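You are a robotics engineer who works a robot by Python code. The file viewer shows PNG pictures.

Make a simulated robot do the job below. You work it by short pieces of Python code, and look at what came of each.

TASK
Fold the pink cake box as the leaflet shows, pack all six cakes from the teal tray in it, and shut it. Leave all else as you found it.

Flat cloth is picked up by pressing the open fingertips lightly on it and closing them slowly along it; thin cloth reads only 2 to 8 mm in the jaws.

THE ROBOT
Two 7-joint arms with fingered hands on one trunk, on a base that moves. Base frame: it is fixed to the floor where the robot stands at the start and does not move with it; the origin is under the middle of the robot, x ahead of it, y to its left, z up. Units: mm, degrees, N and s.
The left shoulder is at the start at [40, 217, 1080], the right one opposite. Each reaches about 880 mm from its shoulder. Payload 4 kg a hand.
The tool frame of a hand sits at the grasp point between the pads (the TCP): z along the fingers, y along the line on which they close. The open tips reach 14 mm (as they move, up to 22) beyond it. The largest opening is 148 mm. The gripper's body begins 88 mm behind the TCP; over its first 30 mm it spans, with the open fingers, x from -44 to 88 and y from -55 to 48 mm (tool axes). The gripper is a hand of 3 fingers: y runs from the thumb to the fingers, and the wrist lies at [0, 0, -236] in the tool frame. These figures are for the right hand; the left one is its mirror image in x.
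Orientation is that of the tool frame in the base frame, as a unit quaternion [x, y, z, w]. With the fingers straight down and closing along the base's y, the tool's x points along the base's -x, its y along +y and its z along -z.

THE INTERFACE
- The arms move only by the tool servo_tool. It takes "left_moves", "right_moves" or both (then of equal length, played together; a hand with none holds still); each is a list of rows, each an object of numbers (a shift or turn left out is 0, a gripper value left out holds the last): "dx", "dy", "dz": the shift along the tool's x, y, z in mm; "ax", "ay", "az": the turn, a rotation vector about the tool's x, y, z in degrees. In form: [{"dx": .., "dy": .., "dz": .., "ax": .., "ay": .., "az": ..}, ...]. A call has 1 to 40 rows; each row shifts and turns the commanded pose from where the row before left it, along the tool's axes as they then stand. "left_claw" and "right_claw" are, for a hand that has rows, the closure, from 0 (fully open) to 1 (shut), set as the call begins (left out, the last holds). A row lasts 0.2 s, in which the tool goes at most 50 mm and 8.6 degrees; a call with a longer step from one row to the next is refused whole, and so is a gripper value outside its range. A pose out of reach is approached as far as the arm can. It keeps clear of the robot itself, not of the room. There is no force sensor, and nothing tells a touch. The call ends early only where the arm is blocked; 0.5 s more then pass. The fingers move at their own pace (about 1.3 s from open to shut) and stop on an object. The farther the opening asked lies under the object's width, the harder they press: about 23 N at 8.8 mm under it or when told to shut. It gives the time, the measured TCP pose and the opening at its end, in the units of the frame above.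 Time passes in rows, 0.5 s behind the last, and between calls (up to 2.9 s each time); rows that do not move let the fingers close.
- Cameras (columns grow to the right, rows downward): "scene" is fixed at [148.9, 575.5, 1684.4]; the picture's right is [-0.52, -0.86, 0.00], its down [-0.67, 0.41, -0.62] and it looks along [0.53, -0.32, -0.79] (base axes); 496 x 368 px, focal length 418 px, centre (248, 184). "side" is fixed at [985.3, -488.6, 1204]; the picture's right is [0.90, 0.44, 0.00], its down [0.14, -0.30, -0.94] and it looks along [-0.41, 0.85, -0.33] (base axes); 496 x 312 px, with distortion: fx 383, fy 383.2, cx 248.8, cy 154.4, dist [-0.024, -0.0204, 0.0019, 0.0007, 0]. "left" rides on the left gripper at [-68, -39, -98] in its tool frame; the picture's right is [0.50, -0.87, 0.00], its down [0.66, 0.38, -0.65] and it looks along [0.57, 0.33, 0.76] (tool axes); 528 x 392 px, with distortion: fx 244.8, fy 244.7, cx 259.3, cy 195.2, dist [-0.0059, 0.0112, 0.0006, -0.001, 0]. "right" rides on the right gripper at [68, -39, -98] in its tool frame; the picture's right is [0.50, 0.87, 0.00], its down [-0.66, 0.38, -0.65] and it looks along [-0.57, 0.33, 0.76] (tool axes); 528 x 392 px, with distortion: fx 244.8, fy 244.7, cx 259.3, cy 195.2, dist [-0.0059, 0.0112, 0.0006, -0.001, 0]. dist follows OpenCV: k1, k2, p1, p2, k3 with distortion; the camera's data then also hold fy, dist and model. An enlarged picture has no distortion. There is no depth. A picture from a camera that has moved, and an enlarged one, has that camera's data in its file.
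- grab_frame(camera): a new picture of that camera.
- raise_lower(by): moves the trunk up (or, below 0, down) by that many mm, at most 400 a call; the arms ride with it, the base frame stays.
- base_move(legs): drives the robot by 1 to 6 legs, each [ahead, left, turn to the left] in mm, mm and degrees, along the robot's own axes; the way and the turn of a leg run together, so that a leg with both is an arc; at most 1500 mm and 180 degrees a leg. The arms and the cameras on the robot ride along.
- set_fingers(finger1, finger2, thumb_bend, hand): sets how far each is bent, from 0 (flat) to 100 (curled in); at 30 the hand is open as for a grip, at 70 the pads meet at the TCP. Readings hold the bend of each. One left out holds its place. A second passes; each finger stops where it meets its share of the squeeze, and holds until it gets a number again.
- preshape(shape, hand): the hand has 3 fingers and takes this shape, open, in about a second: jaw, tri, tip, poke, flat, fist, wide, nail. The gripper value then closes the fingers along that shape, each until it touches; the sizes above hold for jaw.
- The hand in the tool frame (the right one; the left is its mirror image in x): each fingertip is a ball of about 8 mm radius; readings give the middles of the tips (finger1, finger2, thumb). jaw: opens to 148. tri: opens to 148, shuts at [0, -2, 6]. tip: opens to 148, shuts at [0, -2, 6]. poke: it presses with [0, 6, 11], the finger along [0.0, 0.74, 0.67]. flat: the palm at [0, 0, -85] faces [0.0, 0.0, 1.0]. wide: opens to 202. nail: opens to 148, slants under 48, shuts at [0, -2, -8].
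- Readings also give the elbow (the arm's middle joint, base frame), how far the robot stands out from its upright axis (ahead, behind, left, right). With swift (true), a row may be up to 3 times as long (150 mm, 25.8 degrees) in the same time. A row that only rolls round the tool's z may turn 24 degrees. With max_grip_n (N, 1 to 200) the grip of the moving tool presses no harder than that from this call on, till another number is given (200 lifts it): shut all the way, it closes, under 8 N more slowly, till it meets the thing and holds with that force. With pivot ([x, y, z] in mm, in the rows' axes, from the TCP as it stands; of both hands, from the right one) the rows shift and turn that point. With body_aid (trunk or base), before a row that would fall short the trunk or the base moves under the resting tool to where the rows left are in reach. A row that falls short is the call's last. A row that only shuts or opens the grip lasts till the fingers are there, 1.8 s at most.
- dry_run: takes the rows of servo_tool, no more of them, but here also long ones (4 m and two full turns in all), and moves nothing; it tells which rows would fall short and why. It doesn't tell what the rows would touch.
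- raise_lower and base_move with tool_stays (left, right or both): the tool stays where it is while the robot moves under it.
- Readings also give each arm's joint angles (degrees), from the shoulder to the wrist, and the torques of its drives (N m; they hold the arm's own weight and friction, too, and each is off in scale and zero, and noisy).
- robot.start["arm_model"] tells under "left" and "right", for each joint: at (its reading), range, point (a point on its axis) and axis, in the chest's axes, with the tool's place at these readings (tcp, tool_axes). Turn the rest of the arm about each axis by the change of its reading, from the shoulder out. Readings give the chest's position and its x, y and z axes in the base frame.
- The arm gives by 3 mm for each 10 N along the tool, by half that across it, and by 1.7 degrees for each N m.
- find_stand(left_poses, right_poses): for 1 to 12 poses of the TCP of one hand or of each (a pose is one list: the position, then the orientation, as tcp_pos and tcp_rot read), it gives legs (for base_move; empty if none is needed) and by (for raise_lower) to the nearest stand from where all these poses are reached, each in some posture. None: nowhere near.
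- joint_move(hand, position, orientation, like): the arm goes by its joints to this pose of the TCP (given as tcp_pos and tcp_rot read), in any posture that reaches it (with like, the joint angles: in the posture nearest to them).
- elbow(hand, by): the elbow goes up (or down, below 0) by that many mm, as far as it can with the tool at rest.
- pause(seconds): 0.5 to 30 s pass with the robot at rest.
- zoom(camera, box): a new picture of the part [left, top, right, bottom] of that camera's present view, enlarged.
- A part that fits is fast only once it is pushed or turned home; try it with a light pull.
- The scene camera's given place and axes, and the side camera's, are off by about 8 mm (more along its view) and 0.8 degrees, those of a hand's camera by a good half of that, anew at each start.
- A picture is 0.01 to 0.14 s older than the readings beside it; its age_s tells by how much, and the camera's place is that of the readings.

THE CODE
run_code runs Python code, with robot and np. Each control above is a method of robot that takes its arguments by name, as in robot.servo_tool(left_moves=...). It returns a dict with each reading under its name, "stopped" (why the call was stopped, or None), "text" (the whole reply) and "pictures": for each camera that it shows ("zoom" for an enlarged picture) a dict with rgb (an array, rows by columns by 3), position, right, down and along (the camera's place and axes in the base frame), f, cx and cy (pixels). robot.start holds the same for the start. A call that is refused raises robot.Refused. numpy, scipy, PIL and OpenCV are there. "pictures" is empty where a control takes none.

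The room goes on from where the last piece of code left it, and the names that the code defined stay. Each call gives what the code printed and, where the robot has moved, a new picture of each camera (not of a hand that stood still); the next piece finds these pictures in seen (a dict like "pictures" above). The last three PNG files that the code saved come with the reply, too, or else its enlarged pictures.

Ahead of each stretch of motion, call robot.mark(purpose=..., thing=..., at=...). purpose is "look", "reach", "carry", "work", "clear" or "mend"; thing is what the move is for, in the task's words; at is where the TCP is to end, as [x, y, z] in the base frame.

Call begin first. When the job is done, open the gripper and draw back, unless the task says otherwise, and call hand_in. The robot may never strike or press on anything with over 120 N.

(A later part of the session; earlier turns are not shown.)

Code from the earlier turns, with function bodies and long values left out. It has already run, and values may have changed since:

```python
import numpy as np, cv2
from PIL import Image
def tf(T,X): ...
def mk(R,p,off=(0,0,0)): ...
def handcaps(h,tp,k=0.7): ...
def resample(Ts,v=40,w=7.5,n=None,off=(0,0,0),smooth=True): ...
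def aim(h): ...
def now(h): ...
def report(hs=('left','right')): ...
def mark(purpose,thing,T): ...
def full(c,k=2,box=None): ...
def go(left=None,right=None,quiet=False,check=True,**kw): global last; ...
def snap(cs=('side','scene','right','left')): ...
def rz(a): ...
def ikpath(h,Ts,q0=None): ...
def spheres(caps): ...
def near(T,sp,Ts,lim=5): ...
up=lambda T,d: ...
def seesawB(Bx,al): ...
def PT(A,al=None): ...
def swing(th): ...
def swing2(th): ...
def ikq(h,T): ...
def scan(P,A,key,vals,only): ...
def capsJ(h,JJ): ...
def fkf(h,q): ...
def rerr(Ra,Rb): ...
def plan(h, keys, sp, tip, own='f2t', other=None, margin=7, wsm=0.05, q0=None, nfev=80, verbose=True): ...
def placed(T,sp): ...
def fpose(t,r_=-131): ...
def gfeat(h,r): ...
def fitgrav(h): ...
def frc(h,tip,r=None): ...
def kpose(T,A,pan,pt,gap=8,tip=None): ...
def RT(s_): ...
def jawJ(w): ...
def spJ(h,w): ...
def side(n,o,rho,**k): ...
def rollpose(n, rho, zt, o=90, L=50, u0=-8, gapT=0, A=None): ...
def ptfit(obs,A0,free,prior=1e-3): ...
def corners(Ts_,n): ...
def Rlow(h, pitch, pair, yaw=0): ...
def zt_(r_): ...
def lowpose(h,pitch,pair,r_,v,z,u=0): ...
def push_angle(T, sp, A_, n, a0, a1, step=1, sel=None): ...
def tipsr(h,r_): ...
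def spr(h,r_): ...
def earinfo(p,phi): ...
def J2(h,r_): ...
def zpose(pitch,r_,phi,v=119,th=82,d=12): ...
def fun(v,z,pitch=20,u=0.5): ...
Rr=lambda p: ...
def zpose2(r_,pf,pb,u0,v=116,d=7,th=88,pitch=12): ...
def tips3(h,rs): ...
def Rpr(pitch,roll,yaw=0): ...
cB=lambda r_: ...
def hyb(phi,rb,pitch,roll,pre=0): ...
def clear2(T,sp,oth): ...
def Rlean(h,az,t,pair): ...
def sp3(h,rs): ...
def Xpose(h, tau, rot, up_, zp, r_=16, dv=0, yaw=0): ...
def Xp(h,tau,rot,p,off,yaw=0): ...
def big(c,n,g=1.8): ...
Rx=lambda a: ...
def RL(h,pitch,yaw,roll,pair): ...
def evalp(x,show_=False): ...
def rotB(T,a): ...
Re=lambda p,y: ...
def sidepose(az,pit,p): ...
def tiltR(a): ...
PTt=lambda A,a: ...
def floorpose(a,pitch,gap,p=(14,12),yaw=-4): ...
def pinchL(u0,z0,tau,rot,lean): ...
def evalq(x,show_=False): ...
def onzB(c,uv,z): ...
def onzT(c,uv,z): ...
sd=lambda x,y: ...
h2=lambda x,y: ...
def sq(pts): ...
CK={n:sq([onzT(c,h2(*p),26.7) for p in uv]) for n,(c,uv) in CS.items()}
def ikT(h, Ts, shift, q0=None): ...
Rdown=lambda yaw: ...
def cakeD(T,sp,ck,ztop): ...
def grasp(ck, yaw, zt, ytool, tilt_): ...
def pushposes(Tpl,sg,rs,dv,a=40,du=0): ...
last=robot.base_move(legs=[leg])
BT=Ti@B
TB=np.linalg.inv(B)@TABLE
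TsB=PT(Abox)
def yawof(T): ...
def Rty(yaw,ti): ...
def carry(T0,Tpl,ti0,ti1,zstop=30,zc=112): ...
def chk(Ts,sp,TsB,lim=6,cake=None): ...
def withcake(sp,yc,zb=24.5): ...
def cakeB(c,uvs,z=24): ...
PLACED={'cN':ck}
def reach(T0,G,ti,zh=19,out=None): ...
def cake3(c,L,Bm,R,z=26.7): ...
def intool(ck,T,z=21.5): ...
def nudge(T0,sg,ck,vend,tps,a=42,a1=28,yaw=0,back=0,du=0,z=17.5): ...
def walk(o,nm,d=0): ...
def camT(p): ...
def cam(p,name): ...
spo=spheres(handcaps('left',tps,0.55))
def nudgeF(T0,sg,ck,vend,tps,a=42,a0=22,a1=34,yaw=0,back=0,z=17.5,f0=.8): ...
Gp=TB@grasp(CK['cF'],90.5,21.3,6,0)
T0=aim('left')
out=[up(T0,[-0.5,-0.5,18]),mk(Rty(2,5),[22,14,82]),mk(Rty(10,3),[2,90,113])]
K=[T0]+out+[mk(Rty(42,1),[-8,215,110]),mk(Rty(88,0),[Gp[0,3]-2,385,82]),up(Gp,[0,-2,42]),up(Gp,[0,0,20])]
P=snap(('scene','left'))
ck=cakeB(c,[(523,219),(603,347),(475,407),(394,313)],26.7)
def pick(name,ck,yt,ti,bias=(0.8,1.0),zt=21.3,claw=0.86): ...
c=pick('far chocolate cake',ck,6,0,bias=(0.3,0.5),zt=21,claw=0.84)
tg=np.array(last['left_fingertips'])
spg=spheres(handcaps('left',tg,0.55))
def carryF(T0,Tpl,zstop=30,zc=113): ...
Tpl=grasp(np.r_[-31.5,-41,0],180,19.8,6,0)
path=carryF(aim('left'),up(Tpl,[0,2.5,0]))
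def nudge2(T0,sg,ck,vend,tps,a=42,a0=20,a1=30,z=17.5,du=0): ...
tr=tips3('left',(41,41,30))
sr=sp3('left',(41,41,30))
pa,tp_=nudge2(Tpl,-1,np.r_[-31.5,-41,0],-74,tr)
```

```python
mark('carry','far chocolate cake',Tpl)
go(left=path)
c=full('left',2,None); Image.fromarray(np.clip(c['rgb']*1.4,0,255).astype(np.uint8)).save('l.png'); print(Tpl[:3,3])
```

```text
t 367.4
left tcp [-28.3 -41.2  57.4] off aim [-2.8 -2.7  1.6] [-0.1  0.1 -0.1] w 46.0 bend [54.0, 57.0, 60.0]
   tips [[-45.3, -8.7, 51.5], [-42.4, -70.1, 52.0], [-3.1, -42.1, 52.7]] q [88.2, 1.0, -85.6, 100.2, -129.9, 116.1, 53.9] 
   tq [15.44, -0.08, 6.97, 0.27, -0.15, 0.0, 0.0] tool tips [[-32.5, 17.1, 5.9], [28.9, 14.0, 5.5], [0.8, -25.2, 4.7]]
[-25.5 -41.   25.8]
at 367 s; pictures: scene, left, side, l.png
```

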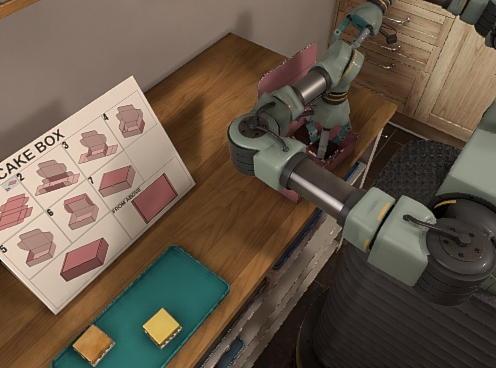

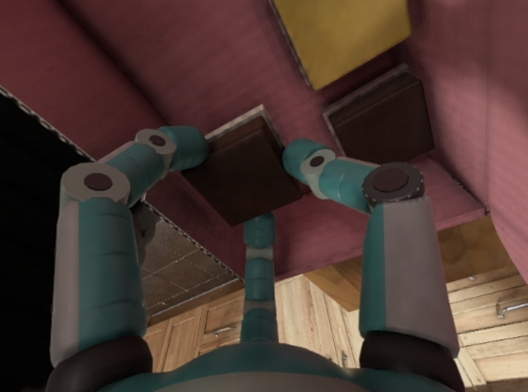

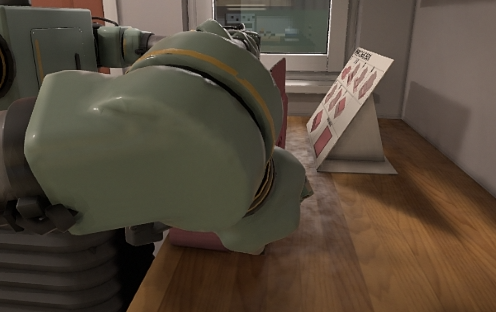

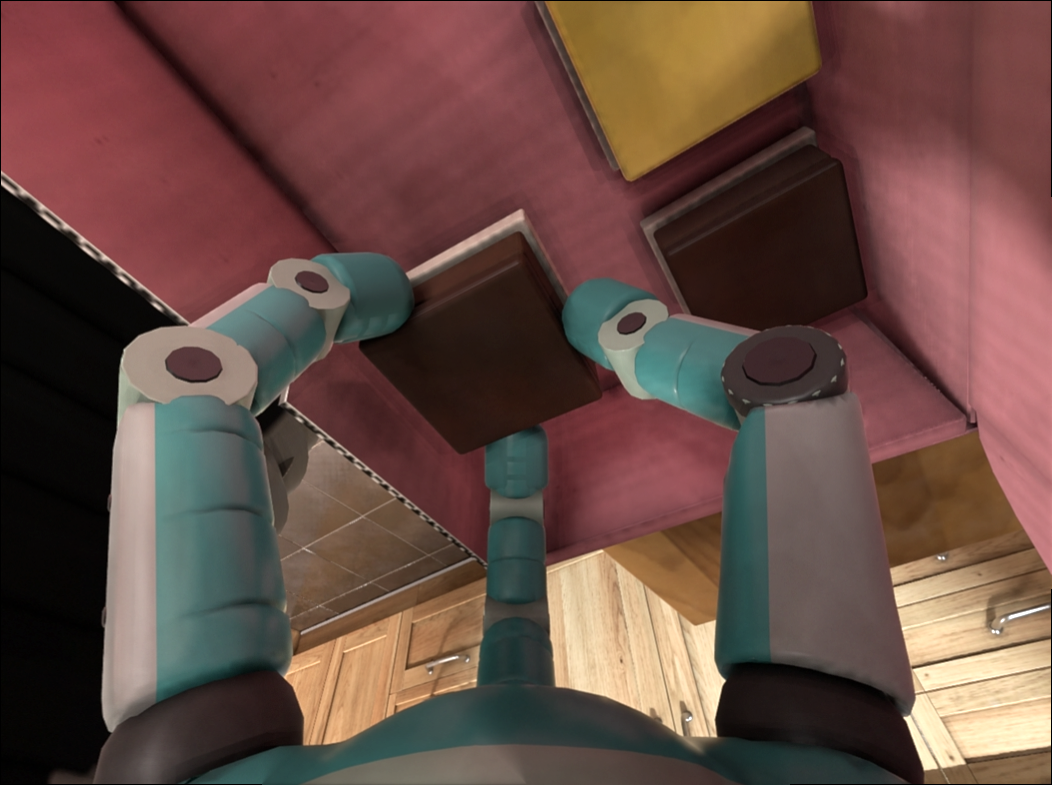

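```python
Tp=up(Tpl,[2.5,1.5,-1.0])
go(left=resample([aim('left'),up(Tp,[0,0,8]),Tp],v=[15,8]))
last=robot.set_fingers(finger1=51.5,finger2=51.5,thumb_bend=57,hand='left'); report(['left'])
c=full('left',2,None); Image.fromarray(np.clip(c['rgb']*1.4,0,255).astype(np.uint8)).save('l.png')
tps=np.array(last['left_fingertips']); spo=spheres(handcaps('left',tps,0.55))
```

```text
t 368.9
left tcp [-24.1 -41.6  27.3] off aim [-1.1 -2.1  2.5] [-0.1  0.1 -0.1] w 46.3 bend [54.0, 57.0, 60.0]
   tips [[-41.5, -8.0, 21.2], [-39.3, -69.3, 20.8], [1.1, -42.5, 22.6]] q [85.2, 1.0, -87.8, 99.3, -131.9, 113.4, 54.4] 
   tq [15.55, 0.05, 7.4, 0.73, -0.11, 0.01, 0.0] tool tips [[-33.6, 17.5, 6.1], [27.7, 15.2, 6.6], [0.8, -25.2, 4.7]]
left tcp [-24.2 -41.1  27. ] off aim [-1.2 -1.6  2.2] [-0.1  0.1 -0.1] w 52.2 bend [51.0, 51.0, 56.0]
   tips [[-46.0, -4.1, 21.7], [-44.4, -78.0, 20.5], [9.0, -41.7, 21.3]] q [85.2, 1.1, -87.8, 99.4, -131.9, 113.4, 54.4] 
   tq [16.24, -0.3, 7.05, 0.33, -0.07, 0.06, -0.02] tool tips [[-36.9, 21.8, 5.3], [37.0, 20.1, 6.6], [0.6, -33.2, 5.7]]
at 370 s; pictures: scene, left, side, l.png
```

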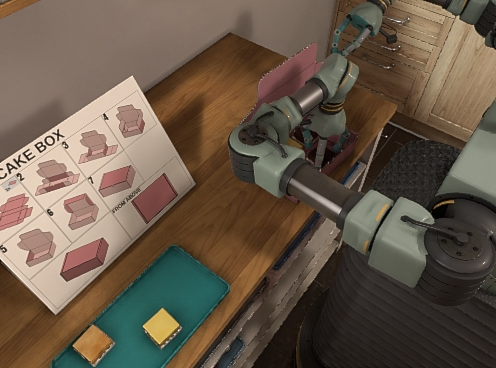

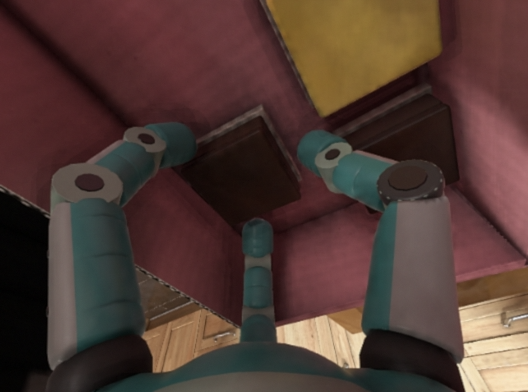

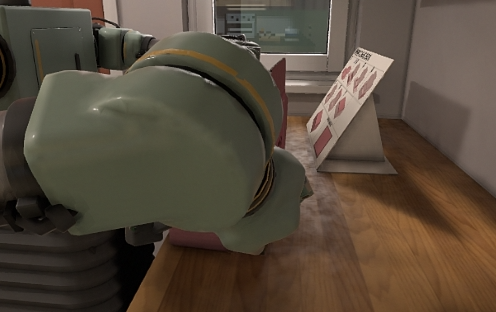

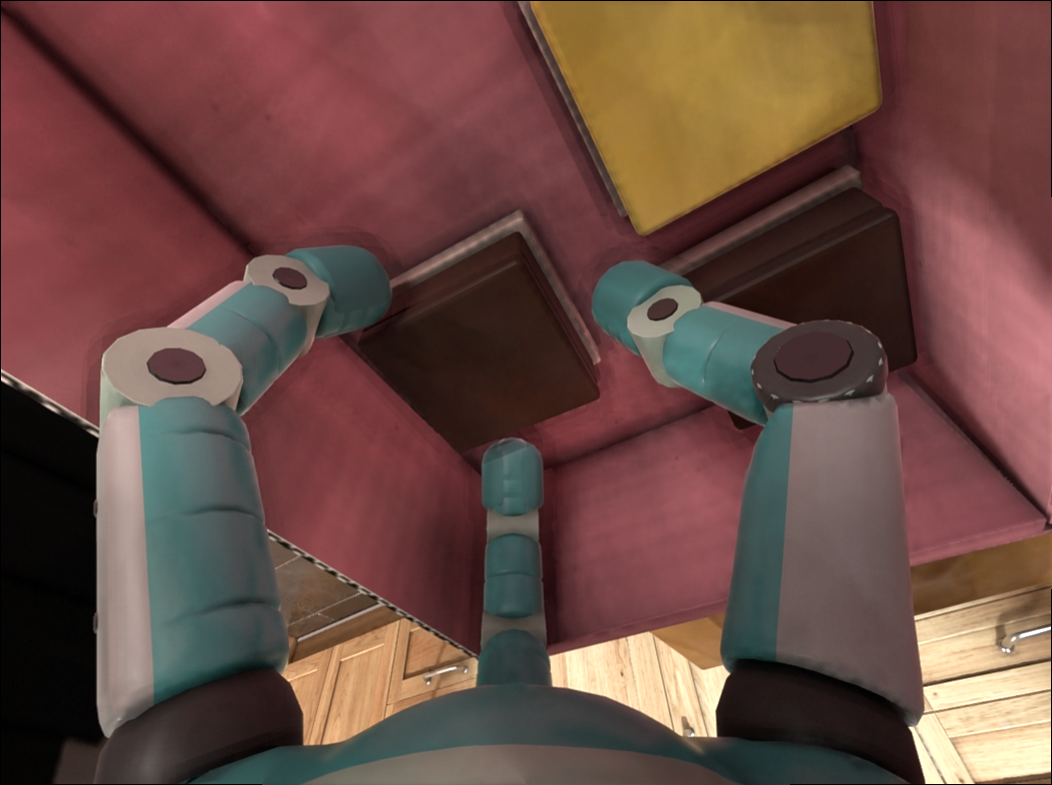

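```python
ck=cake3(c,(357,344),(458,455),(601,399),25); print(ck.round(1))
for n,uv in [('yF',(641,237)),('yF2',(883,105)),('cN',(893,212))]: print(n,onzB(c,uv,25).round(1))
ckA=np.r_[-30.3,-38.8,0]
pa,tp_=nudge2(now('left'),-1,ckA,-73.5,tps,a=42,a0=22,a1=31)
cl=[min(cakeD(T,spo,PLACED[n],24.5) for n in PLACED) for T in pa]; ch=chk(pa,spo,TsB,8); print(len(pa),ch,cl)
assert min(ch.values())>2 and min(x[0] for x in cl)>1
pa,tp_=nudge2(aim('left'),-1,ckA+[2,1.5,0],-72.5,tps,a=42,a0=22,a1=31,z=16.5)
mark('work','far chocolate cake',pa[-1])
go(left=pa)
c=full('left',2,None); Image.fromarray(np.clip(c['rgb']*1.5,0,255).astype(np.uint8)).save('l.png')
Image.fromarray(snap(('scene',))['scene']['rgb']).save('s.png')
```

```text
[-30.7 -37.6  -2.7  48.4]
yF [ 19.4 -23.3  25. ]
yF2 [ 67.4 -22.4  25. ]
cN [ 67.5 -45.9  25. ]
10 {('f1p', 'sR'): 5.0, ('f1m', 'sR'): 6.0, ('f1p', 'iR'): 5.0, ('f1m', 'iR'): 6.0, ('f1t', 'sR'): 4.2, ('f1t', 'iR'): 4.2} [(4.0, 'f2t'), (6.0, 'f2t'), (7.4, 'f2t'), (8.5, 'f2t'), (8.8, 'f2t'), (9.6, 'f2t'), (6.7, 'f2t'), (7.7, 'f2t'), (8.3, 'f2t'), (8.9, 'f2t')]
t 372.6
left tcp [ -7.3 -62.1  45.7] off aim [-0.8  1.8  1.1] [-0.1  0.1  0.3] w 52.5 bend [51.0, 51.0, 56.0]
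   tips [[-29.3, -37.7, 16.2], [-27.2, -94.1, 65.6], [25.9, -66.2, 41.8]] q [61.8, 17.5, -64.5, 109.5, -126.3, 85.3, 51.1] 
   tq [15.03, -1.04, 6.99, 2.64, -0.01, -0.45, 0.01] tool tips [[-38.0, 21.8, 5.6], [37.0, 20.1, 6.6], [0.6, -33.2, 5.7]]
at 373 s; pictures: scene, left, side, l.png, s.png
```

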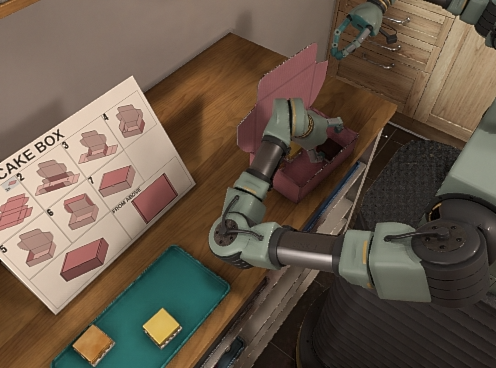

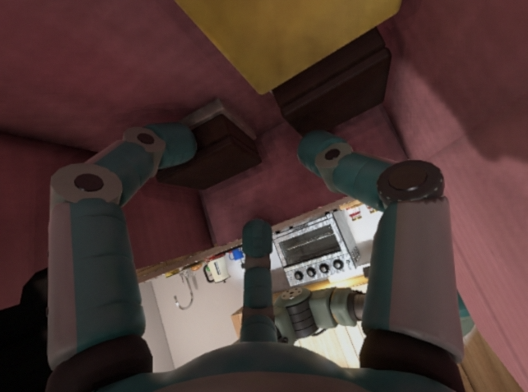

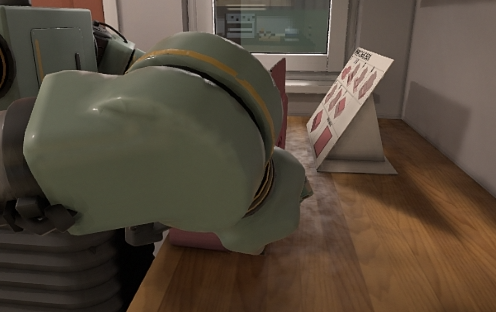

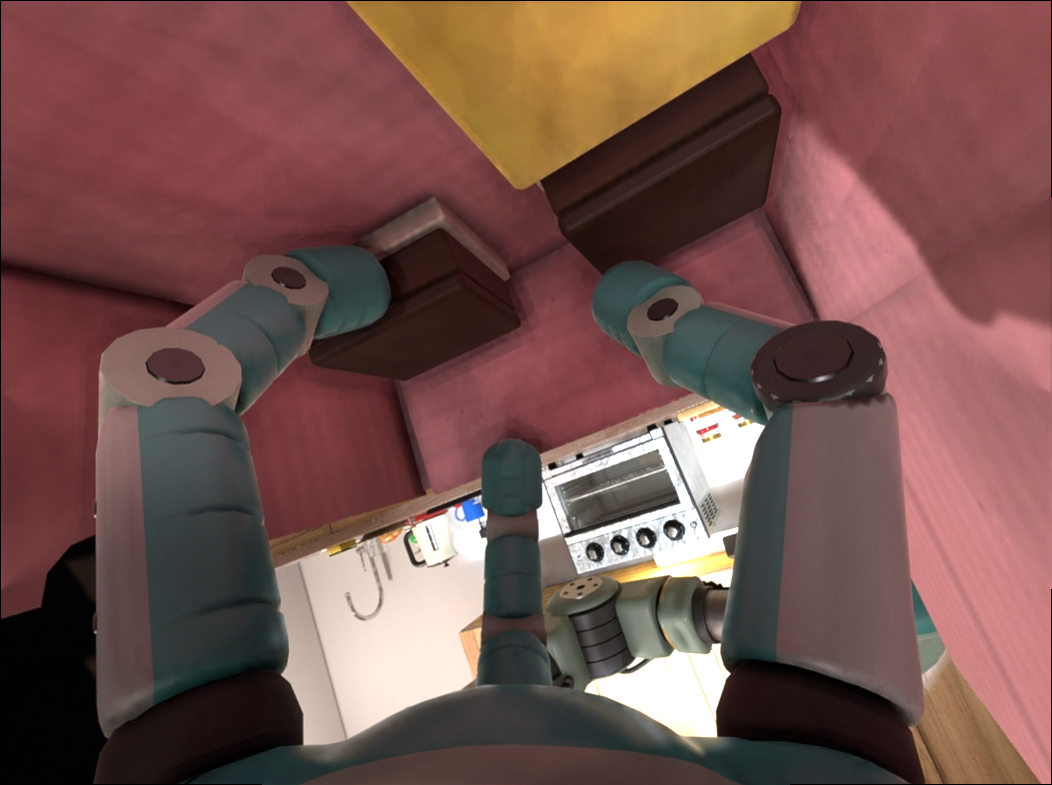

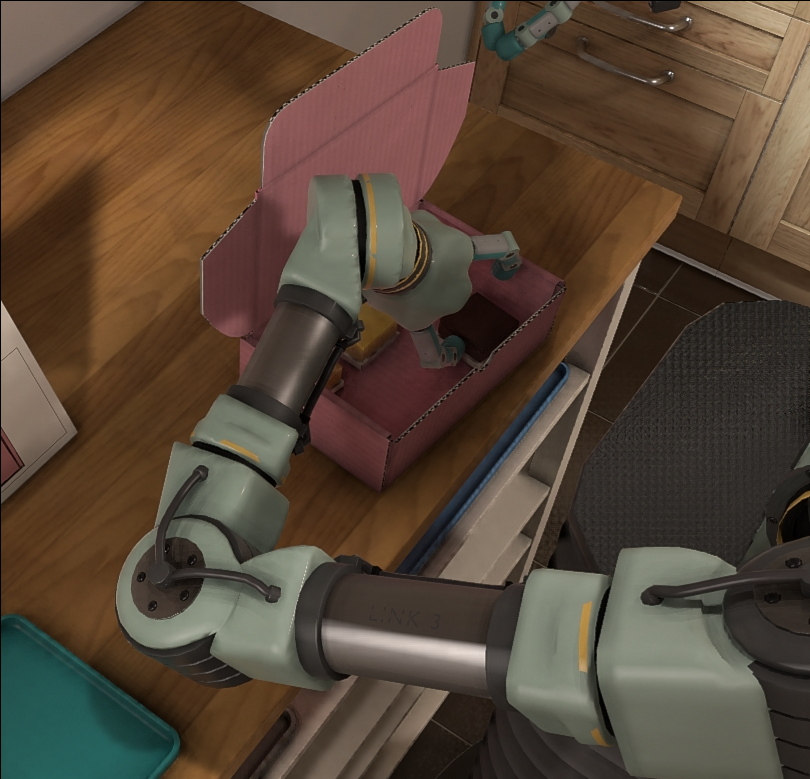

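```python
PLACED['cF']=np.r_[-30.5,-69.7,-2]
Gp=TB@grasp(CK['tF'],91.5,21.3,6,0); T0=aim('left')
K=[T0,mk(Rx(5)@T0[:3,:3],T0[:3,3]+[-2,11,14]),mk(Rx(-22)@Rdown(180),[-20,-15,90]),mk(Rx(-6)@Rdown(174),[-28,70,114]),mk(Rdown(152),[-30,210,113]),mk(Rdown(106),[Gp[0,3]-8,500,92]),up(Gp,[0,-2,43]),up(Gp,[0,0,20])]
pa=resample(K,v=[16,28,40,44,44,32,18],w=8); s44=spr('left',44)
print(len(pa),np.array([T[:3,3] for T in pa]).round(0).tolist()); print(chk(pa,s44,TsB,12),[min(cakeD(T,s44,PLACED[n],24.5) for n in PLACED) for T in pa[:4]]); print(ikpath('left',pa[::3]+[Gp]))
print('max u',max((tf(BT@T,s44[0])[:,0]+s44[1]).max() for T in pa if T[1,3]>150))
```

```text
22 [[-6.0, -64.0, 45.0], [-8.0, -55.0, 57.0], [-13.0, -39.0, 73.0], [-20.0, -17.0, 89.0], [-24.0, 16.0, 103.0], [-27.0, 56.0, 113.0], [-29.0, 97.0, 114.0], [-29.0, 140.0, 114.0], [-30.0, 184.0, 113.0], [-30.0, 227.0, 113.0], [-29.0, 272.0, 111.0], [-29.0, 317.0, 109.0], [-27.0, 362.0, 105.0], [-26.0, 406.0, 102.0], [-24.0, 448.0, 98.0], [-23.0, 487.0, 93.0], [-21.0, 524.0, 90.0], [-19.0, 564.0, 86.0], [-17.0, 601.0, 81.0], [-15.0, 626.0, 76.0], [-14.0, 634.0, 67.0], [-14.0, 635.0, 47.0]]
{('f0m', 'base'): 10.8, ('f0t', 'base'): 6.7, ('f2p', 'back'): 10.7, ('f2m', 'back'): 11.0, ('f2p', 'lid'): 7.8, ('f2m', 'lid'): 8.8, ('f1t', 'eFR'): 8.7, ('f1t', 'oR'): 10.8, ('f1t', 'sR'): 4.3, ('f1t', 'iR'): 4.3, ('f0t', 'table'): 9.7} [(-2.3, 'f0t'), (9.5, 'f0t'), (34.8, 'f0t'), (51.1, 'f2t')]
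[[  62.   17.  -65.  108. -126.   85.   50.    0.]
 [  79.   17.  -72.  110. -125.  103.   53.    0.]
 [  93.   25.  -81.  114. -120.  114.   35.    0.]
 [  99.   43.  -89.  118. -119.  114.    1.    0.]
 [ 103.   59.  -97.  112. -118.  112.  -42.    0.]
 [ 106.   68. -104.   97. -119.  110.  -85.    0.]
 [ 106.   68. -108.   74. -118.  107. -115.    0.]
 [ 100.   67. -108.   65. -114.  102. -123.    0.]
 [  97.   67. -107.   64. -113.   98. -122.    0.]]
max u 98.70564396871026
at 373 s; pictures: none, as the robot has not moved
```

```python
mark('reach','far toffee cake',Gp)
go(left=pa,left_claw=0.513)
P=snap(('scene','left')); c=P['left']; Image.fromarray(P['left']['rgb']).save('l.png'); Image.fromarray(P['scene']['rgb']).save('s.png')
```

```text
t 378.0
left tcp [-16.4 632.5  47.4] off aim [-2.  -2.6  0.1] [ 0.1  0.2 -0.1] w 71.1 bend [50.0, 51.0, 51.0]
   tips [[18.2, 659.2, 41.7], [-57.0, 649.0, 42.1], [-11.1, 588.5, 41.0]] q [102.2, 67.7, -109.2, 67.5, -114.6, 102.0, -121.5] 
   tq [12.31, -3.25, 6.4, -0.68, -0.13, 0.13, 0.05] tool tips [[-38.0, 21.8, 5.6], [37.9, 21.9, 5.5], [0.6, -44.3, 6.3]]
at 378 s; pictures: scene, left, side, l.png, s.png
```

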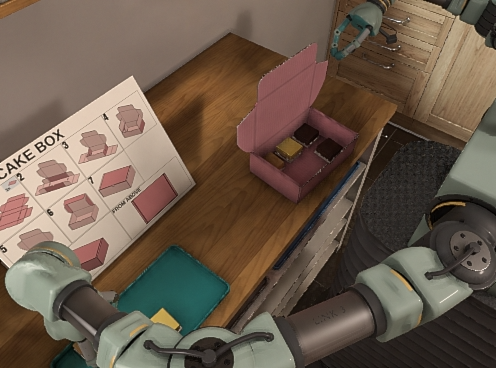

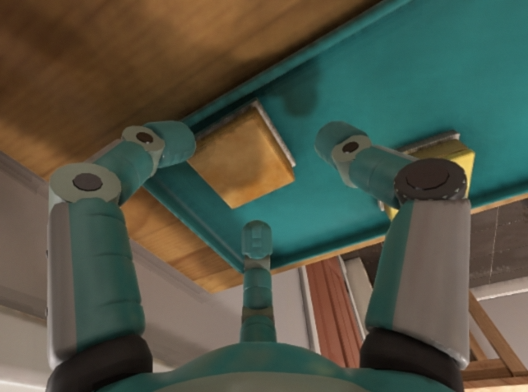

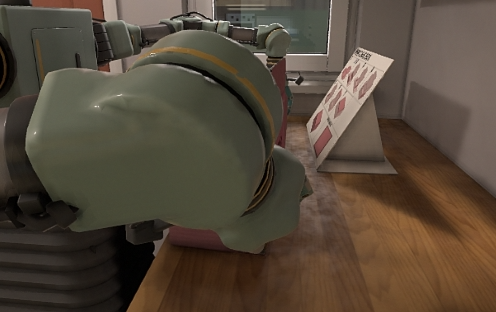

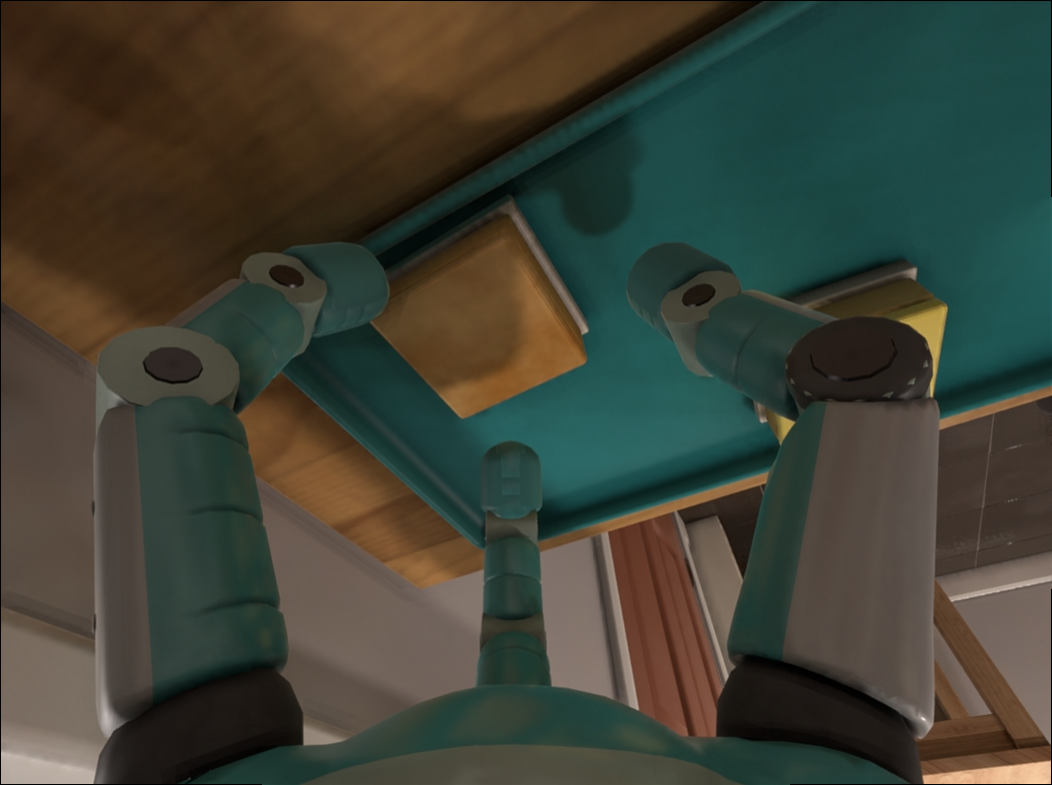

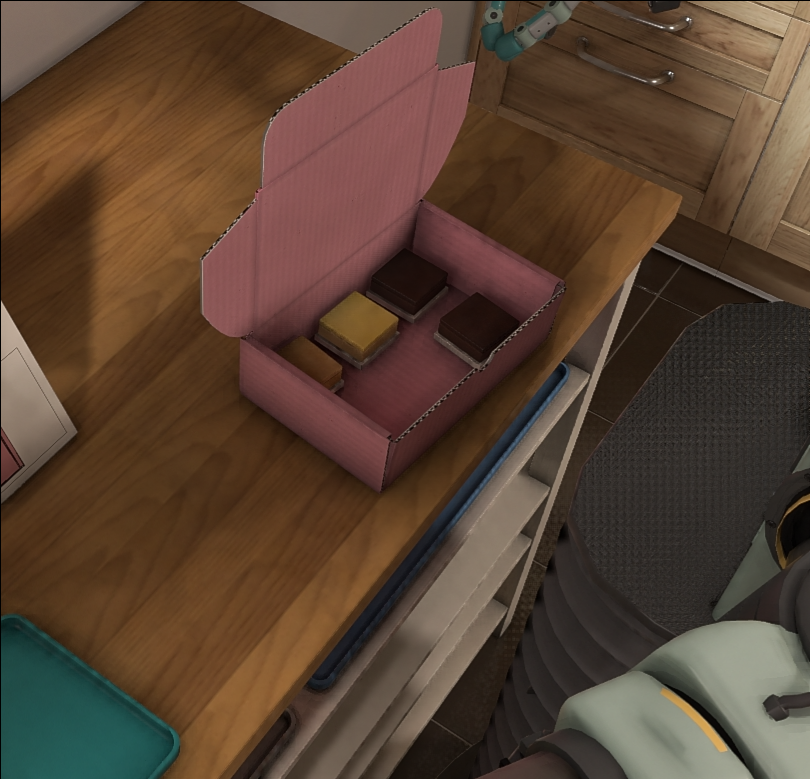

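```python
ck=cake3(c,(370,321),(462,419),(589,362)); it=intool(ck,up(now('left'),[0,0,-20.5])); print(ck.round(1),it,yawof(Gp))
cs=P['scene']; print('cF',onzB(cs,(477,292),25).round(1),onzB(cs,(438,321),25).round(1),onzB(cs,(477,347),25).round(1))
assert np.abs(it[:2]-[0,6]).max()<6
def pick(name,ck,yt,ti,bias=(0.8,1.0),zt=21.3,claw=0.86):
    yaw=yawof(aim('left')); yaw+= (ck[2]-yaw+45)%90-45
    off=now('left')[:3,3]-aim('left')[:3,3]; off[2]=0
    Gq=grasp(ck,yaw,zt,yt,ti)@mk(np.eye(3),[bias[0],bias[1],0]); Gq=up(Gq,-off*.8); Gq[2,3]=grasp(ck,yaw,zt,yt,ti)[2,3]
    d=aim('left')[2,3]-Gq[2,3]
    mark('reach',name,Gq)
    go(left=resample([aim('left'),up(Gq,[0,0,min(d,15.5)]),Gq],v=[8,12]),quiet=True)
    mark('carry',name,Gq)
    go(left=[Gq,Gq],left_claw=claw,max_grip_n=5)
    c=full('left',2,None); Image.fromarray(c['rgb']).save('l.png'); return c
c=pick('far toffee cake',ck,6,0,bias=(0.3,0.5),zt=21,claw=0.84)
```

```text
[-16.3 641.8   7.6  48.2] [-1.4  9.2  5.4] 97.84031269059479
cF [ -9.6 -96.   25. ] [ -6.1 -44.1  25. ] [-48.7 -42.9  25. ]
t 380.4
left tcp [-15.8 636.7  27.8] off aim [-1.5 -1.6  0.8] [0.1 0.2 0.3] w 47.1 bend [56.0, 55.0, 59.0]
   tips [[13.3, 656.4, 21.9], [-48.1, 648.2, 21.9], [-12.3, 609.3, 22.9]] q [99.1, 67.7, -108.5, 66.6, -113.2, 98.7, -120.7] 
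   tq [12.45, -1.99, 6.73, -1.15, 0.0, 0.03, 0.0] tool tips [[-31.6, 15.4, 5.8], [30.4, 15.8, 6.1], [0.3, -27.7, 4.8]]
at 380 s; pictures: scene, left, side, l.png
```

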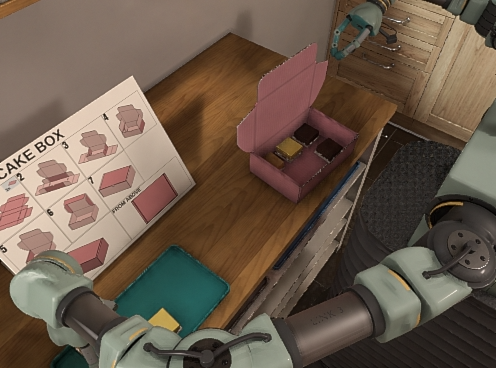

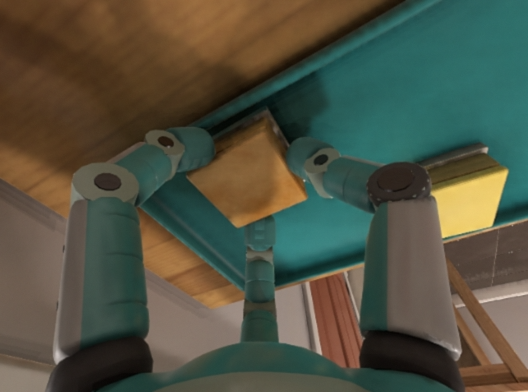

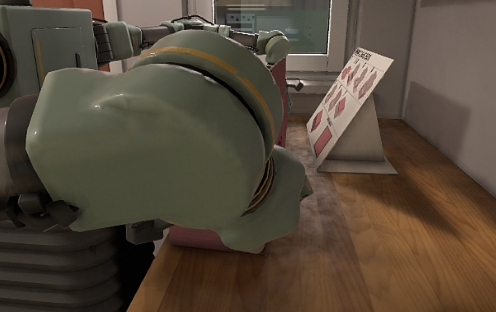

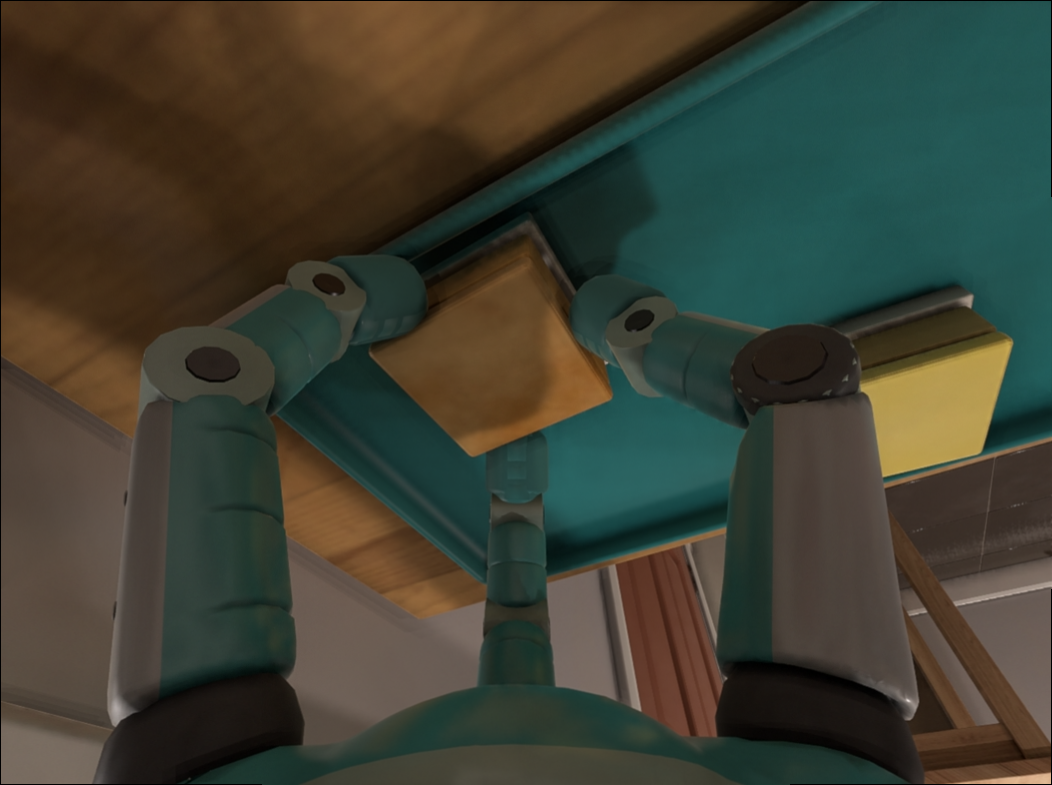

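```python
PLACED['cF']=np.r_[-31,-68.5,-2]
tg=np.array(last['left_fingertips']); spg=spheres(handcaps('left',tg,0.55))
Tpl=grasp(np.r_[-31.5,42,0],180,20.3,4,0)
path=carryF(aim('left'),up(Tpl,[1,2,0]))
ch=chk(path,withcake(spg,4),TsB,10); print(len(path),ch,near(Tpl,spg,TsB,8),[cakeD(Tpl,spg,PLACED[n],24.5) for n in PLACED])
print('max u',max((tf(BT@T,spg[0])[:,0]+spg[1]).max() for T in path if T[1,3]>150))
tr=tips3('left',(42,42,33)); sr=sp3('left',(42,42,33))
pa,tp_=nudge2(Tpl,1,np.r_[-31.5,42,0],75,tr,a0=22,a1=31); print(len(pa),chk(pa,sr,TsB,8),[min(cakeD(T,sr,PLACED[n],24.5) for n in PLACED) for T in pa]); print(ikpath('left',pa[::2]+[pa[-1]],ikpath('left',path+[Tpl])[-1][:7]))
assert min(ch.values())>2
mark('carry','far toffee cake',Tpl)
go(left=path)
c=full('left',2,None); Image.fromarray(np.clip(c['rgb']*1.4,0,255).astype(np.uint8)).save('l.png'); print(Tpl[:3,3])
```

```text
21 {('cake', 'table'): 5.5} {('f0p', 'sL'): 5.7, ('f0m', 'sL'): 6.7, ('f0p', 'iL'): 5.7, ('f0m', 'iL'): 6.7} [(79.4, 'f1m'), (4.3, 'f2m'), (10.7, 'f2m'), (36.0, 'f1m')]
max u 99.06745275780273
10 {('f0p', 'sL'): 3.4, ('f0m', 'sL'): 4.4, ('f0p', 'iL'): 3.4, ('f0m', 'iL'): 4.4, ('f0t', 'sL'): 4.0, ('f0t', 'iL'): 3.9} [(2.8, 'f2t'), (4.7, 'f2t'), (6.1, 'f2t'), (6.8, 'f2t'), (6.7, 'f2t'), (8.0, 'f2t'), (6.2, 'f2t'), (7.5, 'f2t'), (8.2, 'f2t'), (8.8, 'f2t')]
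[[  84.   14.  -87.  109. -133.  114.   51.    0.]
 [  91.    4.  -96.  102. -132.  123.   49.    0.]
 [  97.   -6. -105.   90. -131.  129.   42.    0.]
 [  99.  -11. -110.   86. -130.  132.   38.    0.]
 [ 100.  -12. -114.   85. -130.  134.   36.    0.]
 [ 100.  -12. -115.   86. -130.  135.   36.    0.]]
t 385.5
left tcp [-27.   44.1  56.1] off aim [-0.5  0.1 -0.2] [ 0.2 -0.1 -0. ] w 47.2 bend [56.0, 56.0, 59.0]
   tips [[-42.4, 75.7, 50.4], [-42.8, 13.7, 49.9], [0.7, 43.8, 51.4]] q [88.6, 14.3, -86.3, 110.6, -128.4, 114.6, 51.9] 
   tq [15.78, 0.63, 6.9, 0.19, -0.15, 0.03, -0.02] tool tips [[-31.6, 15.4, 5.8], [30.4, 15.8, 6.1], [0.3, -27.7, 4.8]]
[-27.5  42.   26.3]
at 386 s; pictures: scene, left, side, l.png
```

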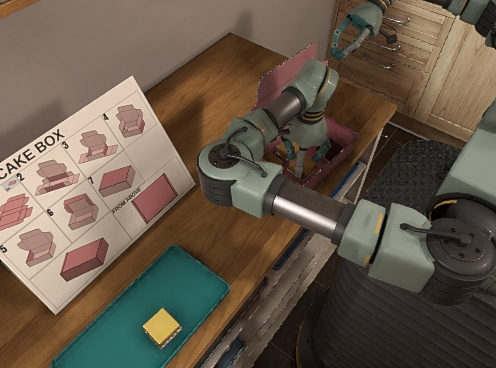

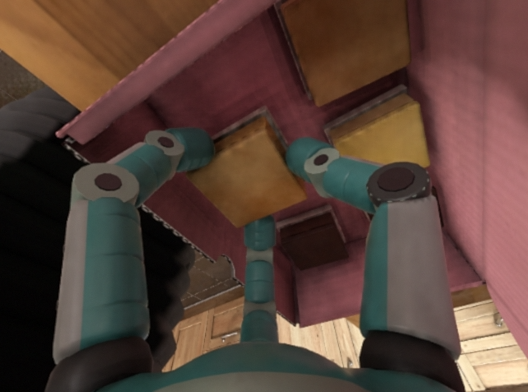

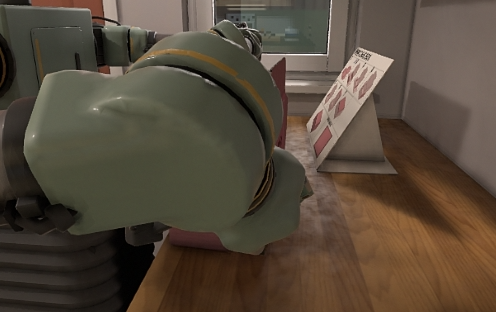

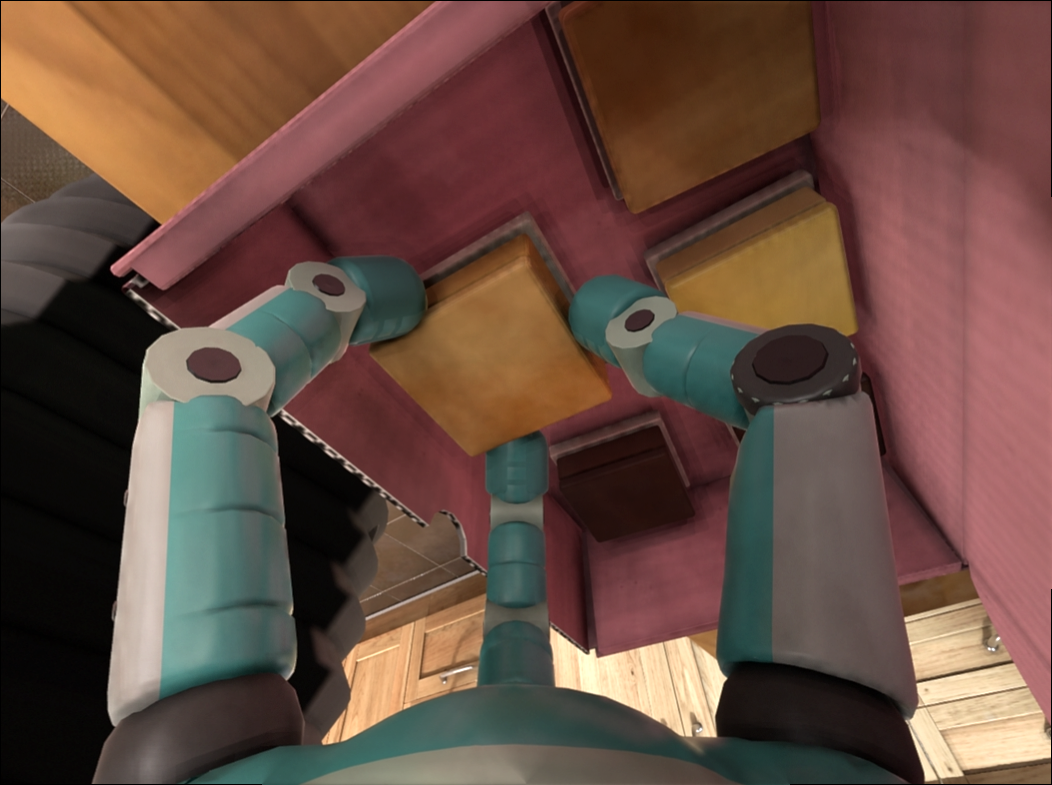

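```python
Tp=up(Tpl,[1.2,0.5,-1.2])
go(left=resample([aim('left'),up(Tp,[0,0,8]),Tp],v=[15,8]))
last=robot.set_fingers(finger1=52,finger2=52,thumb_bend=56.5,hand='left'); report(['left'])
c=full('left',2,None); Image.fromarray(np.clip(c['rgb']*1.4,0,255).astype(np.uint8)).save('l.png')
tps=np.array(last['left_fingertips']); spo=spheres(handcaps('left',tps,0.55))
```

```text
t 386.6
left tcp [-27.4  42.2  26. ] off aim [-1.1 -0.3  0.9] [ 0.2 -0.1 -0. ] w 47.2 bend [56.0, 56.0, 59.0]
   tips [[-42.8, 73.9, 20.3], [-43.2, 11.9, 19.8], [0.3, 41.9, 21.3]] q [85.5, 14.1, -88.4, 110.3, -131.0, 112.3, 53.0] 
   tq [15.12, -0.82, 6.48, 0.03, -0.21, -0.05, -0.12] tool tips [[-31.6, 15.4, 5.8], [30.4, 15.8, 6.1], [0.3, -27.7, 4.8]]
left tcp [-28.   41.3  25.1] off aim [-1.7 -1.2  0. ] [ 0.2 -0.1 -0. ] w 49.1 bend [52.0, 52.0, 56.0]
   tips [[-47.7, 77.4, 18.7], [-48.0, 5.3, 19.1], [5.6, 41.5, 19.4]] q [85.4, 14.1, -88.5, 110.4, -131.0, 112.2, 53.2] 
   tq [15.65, 0.02, 7.01, 0.37, -0.08, 0.12, -0.01] tool tips [[-36.1, 19.7, 6.5], [36.0, 20.0, 5.8], [-0.2, -33.6, 5.8]]
at 388 s; pictures: scene, left, side, l.png
```

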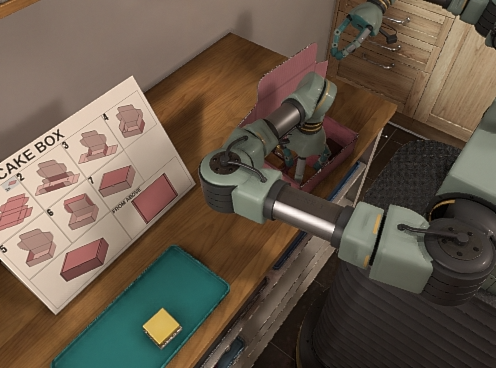

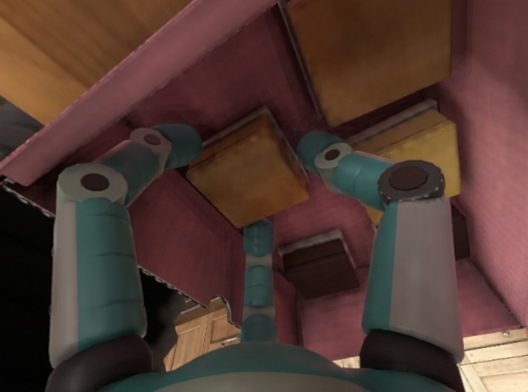

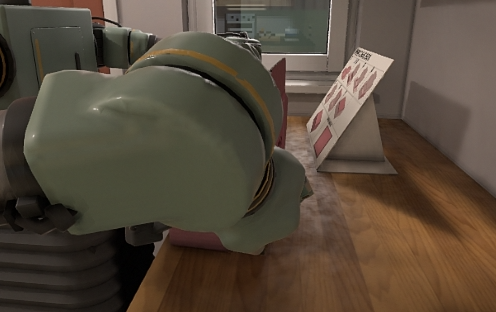

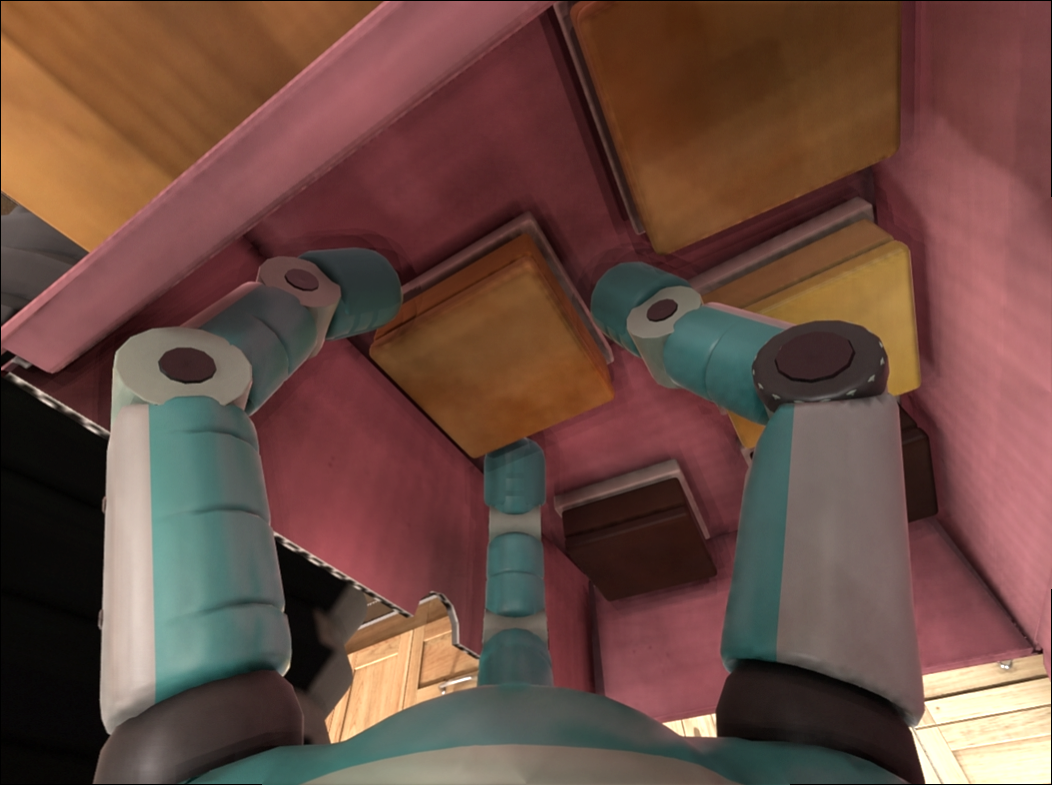

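```python
ck=cake3(c,(367,350),(474,460),(615,399),25); print(ck.round(1))
ckA=np.r_[-31.3,42.8,0]
pa,tp_=nudge2(now('left'),1,ckA,75,tps,a=43,a0=22,a1=31)
cl=[min(cakeD(T,spo,PLACED[n],24.5) for n in PLACED) for T in pa]; ch=chk(pa,spo,TsB,8); print(len(pa),ch,cl)
assert min(ch.values())>2 and min(x[0] for x in cl)>1
pa,tp_=nudge2(aim('left'),1,ckA+[1.5,1.2,0],76.5,tps,a=43,a0=22,a1=31,z=17)
mark('work','far toffee cake',pa[-1])
go(left=pa)
c=full('left',2,None); Image.fromarray(np.clip(c['rgb']*1.5,0,255).astype(np.uint8)).save('l.png')
```

```text
[-31.6  43.4   0.   49.1]
9 {('f0p', 'sL'): 4.8, ('f0m', 'sL'): 5.8, ('f0p', 'iL'): 4.8, ('f0m', 'iL'): 5.8, ('f0t', 'sL'): 5.4, ('f0t', 'iL'): 5.3} [(2.9, 'f2t'), (4.8, 'f2t'), (6.1, 'f2t'), (6.4, 'f2t'), (8.0, 'f2t'), (6.8, 'f2t'), (7.5, 'f2t'), (8.5, 'f2t'), (9.2, 'f2t')]
t 389.9
left tcp [-12.5  66.7  46. ] off aim [-2.7  0.4  0.7] [-0.2  0.1  0.2] w 49.3 bend [52.0, 52.0, 56.0]
   tips [[-32.3, 97.6, 65.8], [-32.4, 44.1, 17.4], [21.1, 71.0, 41.8]] q [101.9, -12.3, -116.5, 86.8, -126.3, 132.6, 38.2] 
   tq [15.89, 1.54, 5.17, -1.45, -0.06, 0.52, -0.1] tool tips [[-36.1, 19.7, 6.5], [36.0, 20.0, 5.8], [-0.2, -33.6, 5.8]]
at 390 s; pictures: scene, left, side, l.png
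```

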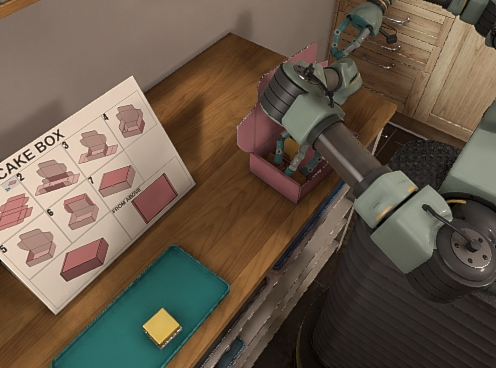

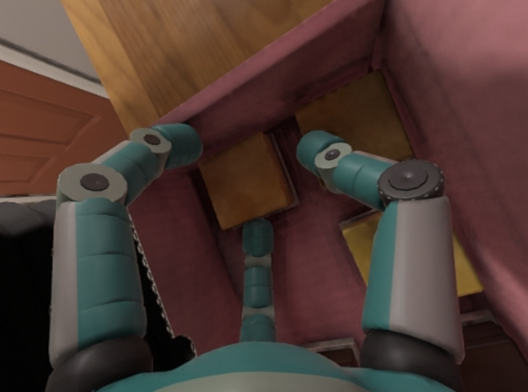

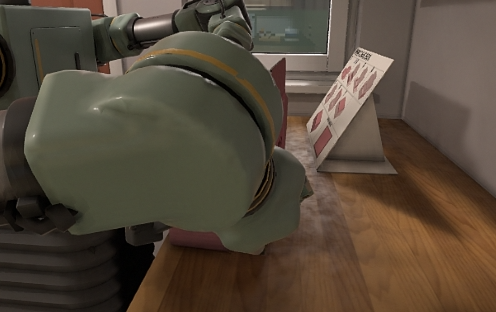

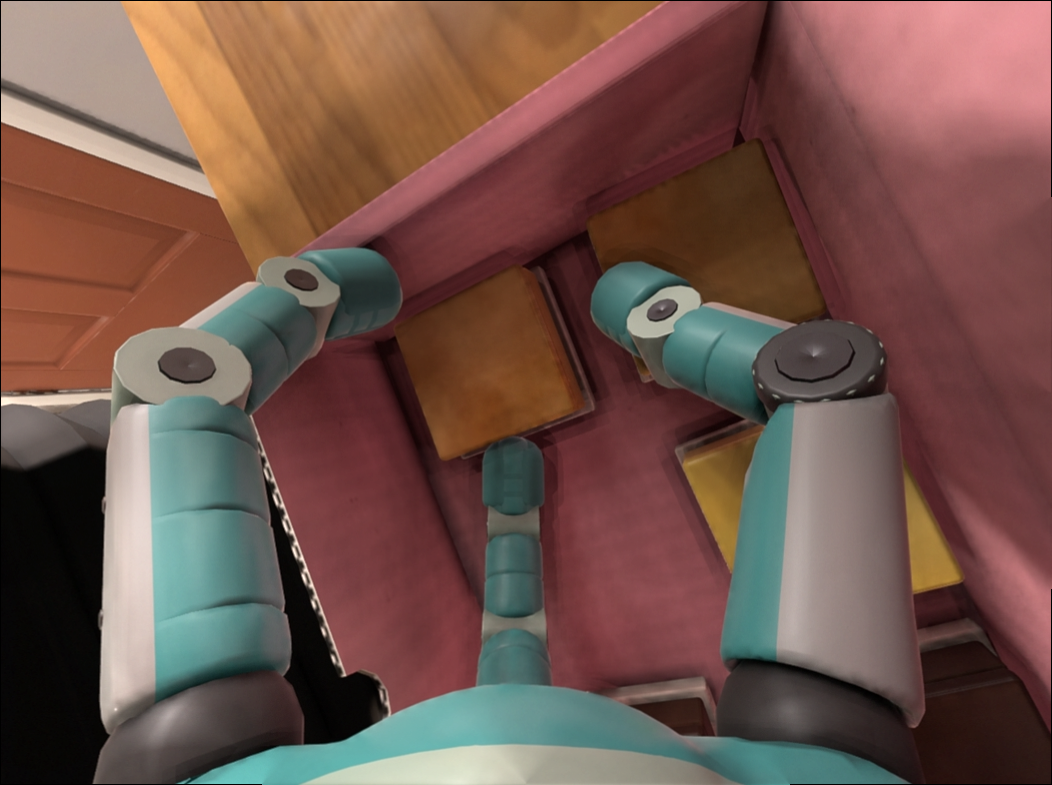

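```python
ck=cake3(c,(393,328),(441,462),(567,415),25); print(ck.round(1)); PLACED['tF']=np.r_[-31,76,ck[2]]
Gp=TB@grasp(CK['yN'],175,21.3,6,0); T0=aim('left')
K=[T0,mk(Rx(-5)@T0[:3,:3],T0[:3,3]+[-2,-6,14]),mk(Rx(22)@Rdown(180),[-22,68,94]),mk(Rx(8)@Rdown(180),[-30,118,114]),mk(Rdown(180),[-44,230,112]),mk(Rdown(181),[Gp[0,3]+4,450,88]),up(Gp,[0,-2,43]),up(Gp,[0,0,20])]
pa=resample(K,v=[16,26,36,44,44,30,18],w=8); s44=spr('left',44)
ch=chk(pa[1:],s44,TsB,12); print(len(pa),ch,[min(cakeD(T,s44,PLACED[n],24.5) for n in PLACED) for T in pa[:4]]); print(ikpath('left',pa[::3]+[Gp]))
assert min(ch.values())>3
mark('reach','near lemon cake',Gp)
go(left=pa,left_claw=0.513)
P=snap(('scene','left')); c=P['left']; Image.fromarray(P['left']['rgb']).save('l.png'); Image.fromarray(P['scene']['rgb']).save('s.png')
```

```text
[-29.6  77.1  -2.2  47.6]
18 {('f0t', 'sL'): 10.2, ('f0t', 'iL'): 10.2} [(0.9, 'f1t'), (10.8, 'f1t'), (25.8, 'f1t'), (43.5, 'f1t')]
[[ 102.  -12. -117.   86. -126.  132.   38.    0.]
 [ 102.    4. -100.  101. -125.  127.   44.    0.]
 [  99.   31.  -89.  118. -121.  118.   41.    0.]
 [  99.   55.  -91.  122. -119.  114.   24.    0.]
 [ 101.   71.  -96.  115. -122.  114.    1.    0.]
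 [ 101.   78.  -99.  102. -124.  112.  -18.    0.]
 [  95.   79. -100.  100. -121.  102.  -15.    0.]]
t 394.5
left tcp [-77.3 534.5  45.3] off aim [-0.9  0.1 -2. ] [-0.2 -0.1  0.1] w 72.1 bend [51.0, 51.0, 51.0]
   tips [[-100.0, 571.7, 39.2], [-98.1, 496.5, 39.1], [-32.6, 536.0, 39.4]] q [95.3, 79.1, -96.6, 101.9, -123.3, 106.8, -16.1] 
   tq [9.49, -2.14, 7.48, -0.22, -0.06, 0.14, 0.05] tool tips [[-37.8, 21.8, 5.9], [37.4, 21.8, 6.3], [-0.4, -44.7, 6.0]]
at 395 s; pictures: scene, left, side, l.png, s.png
```

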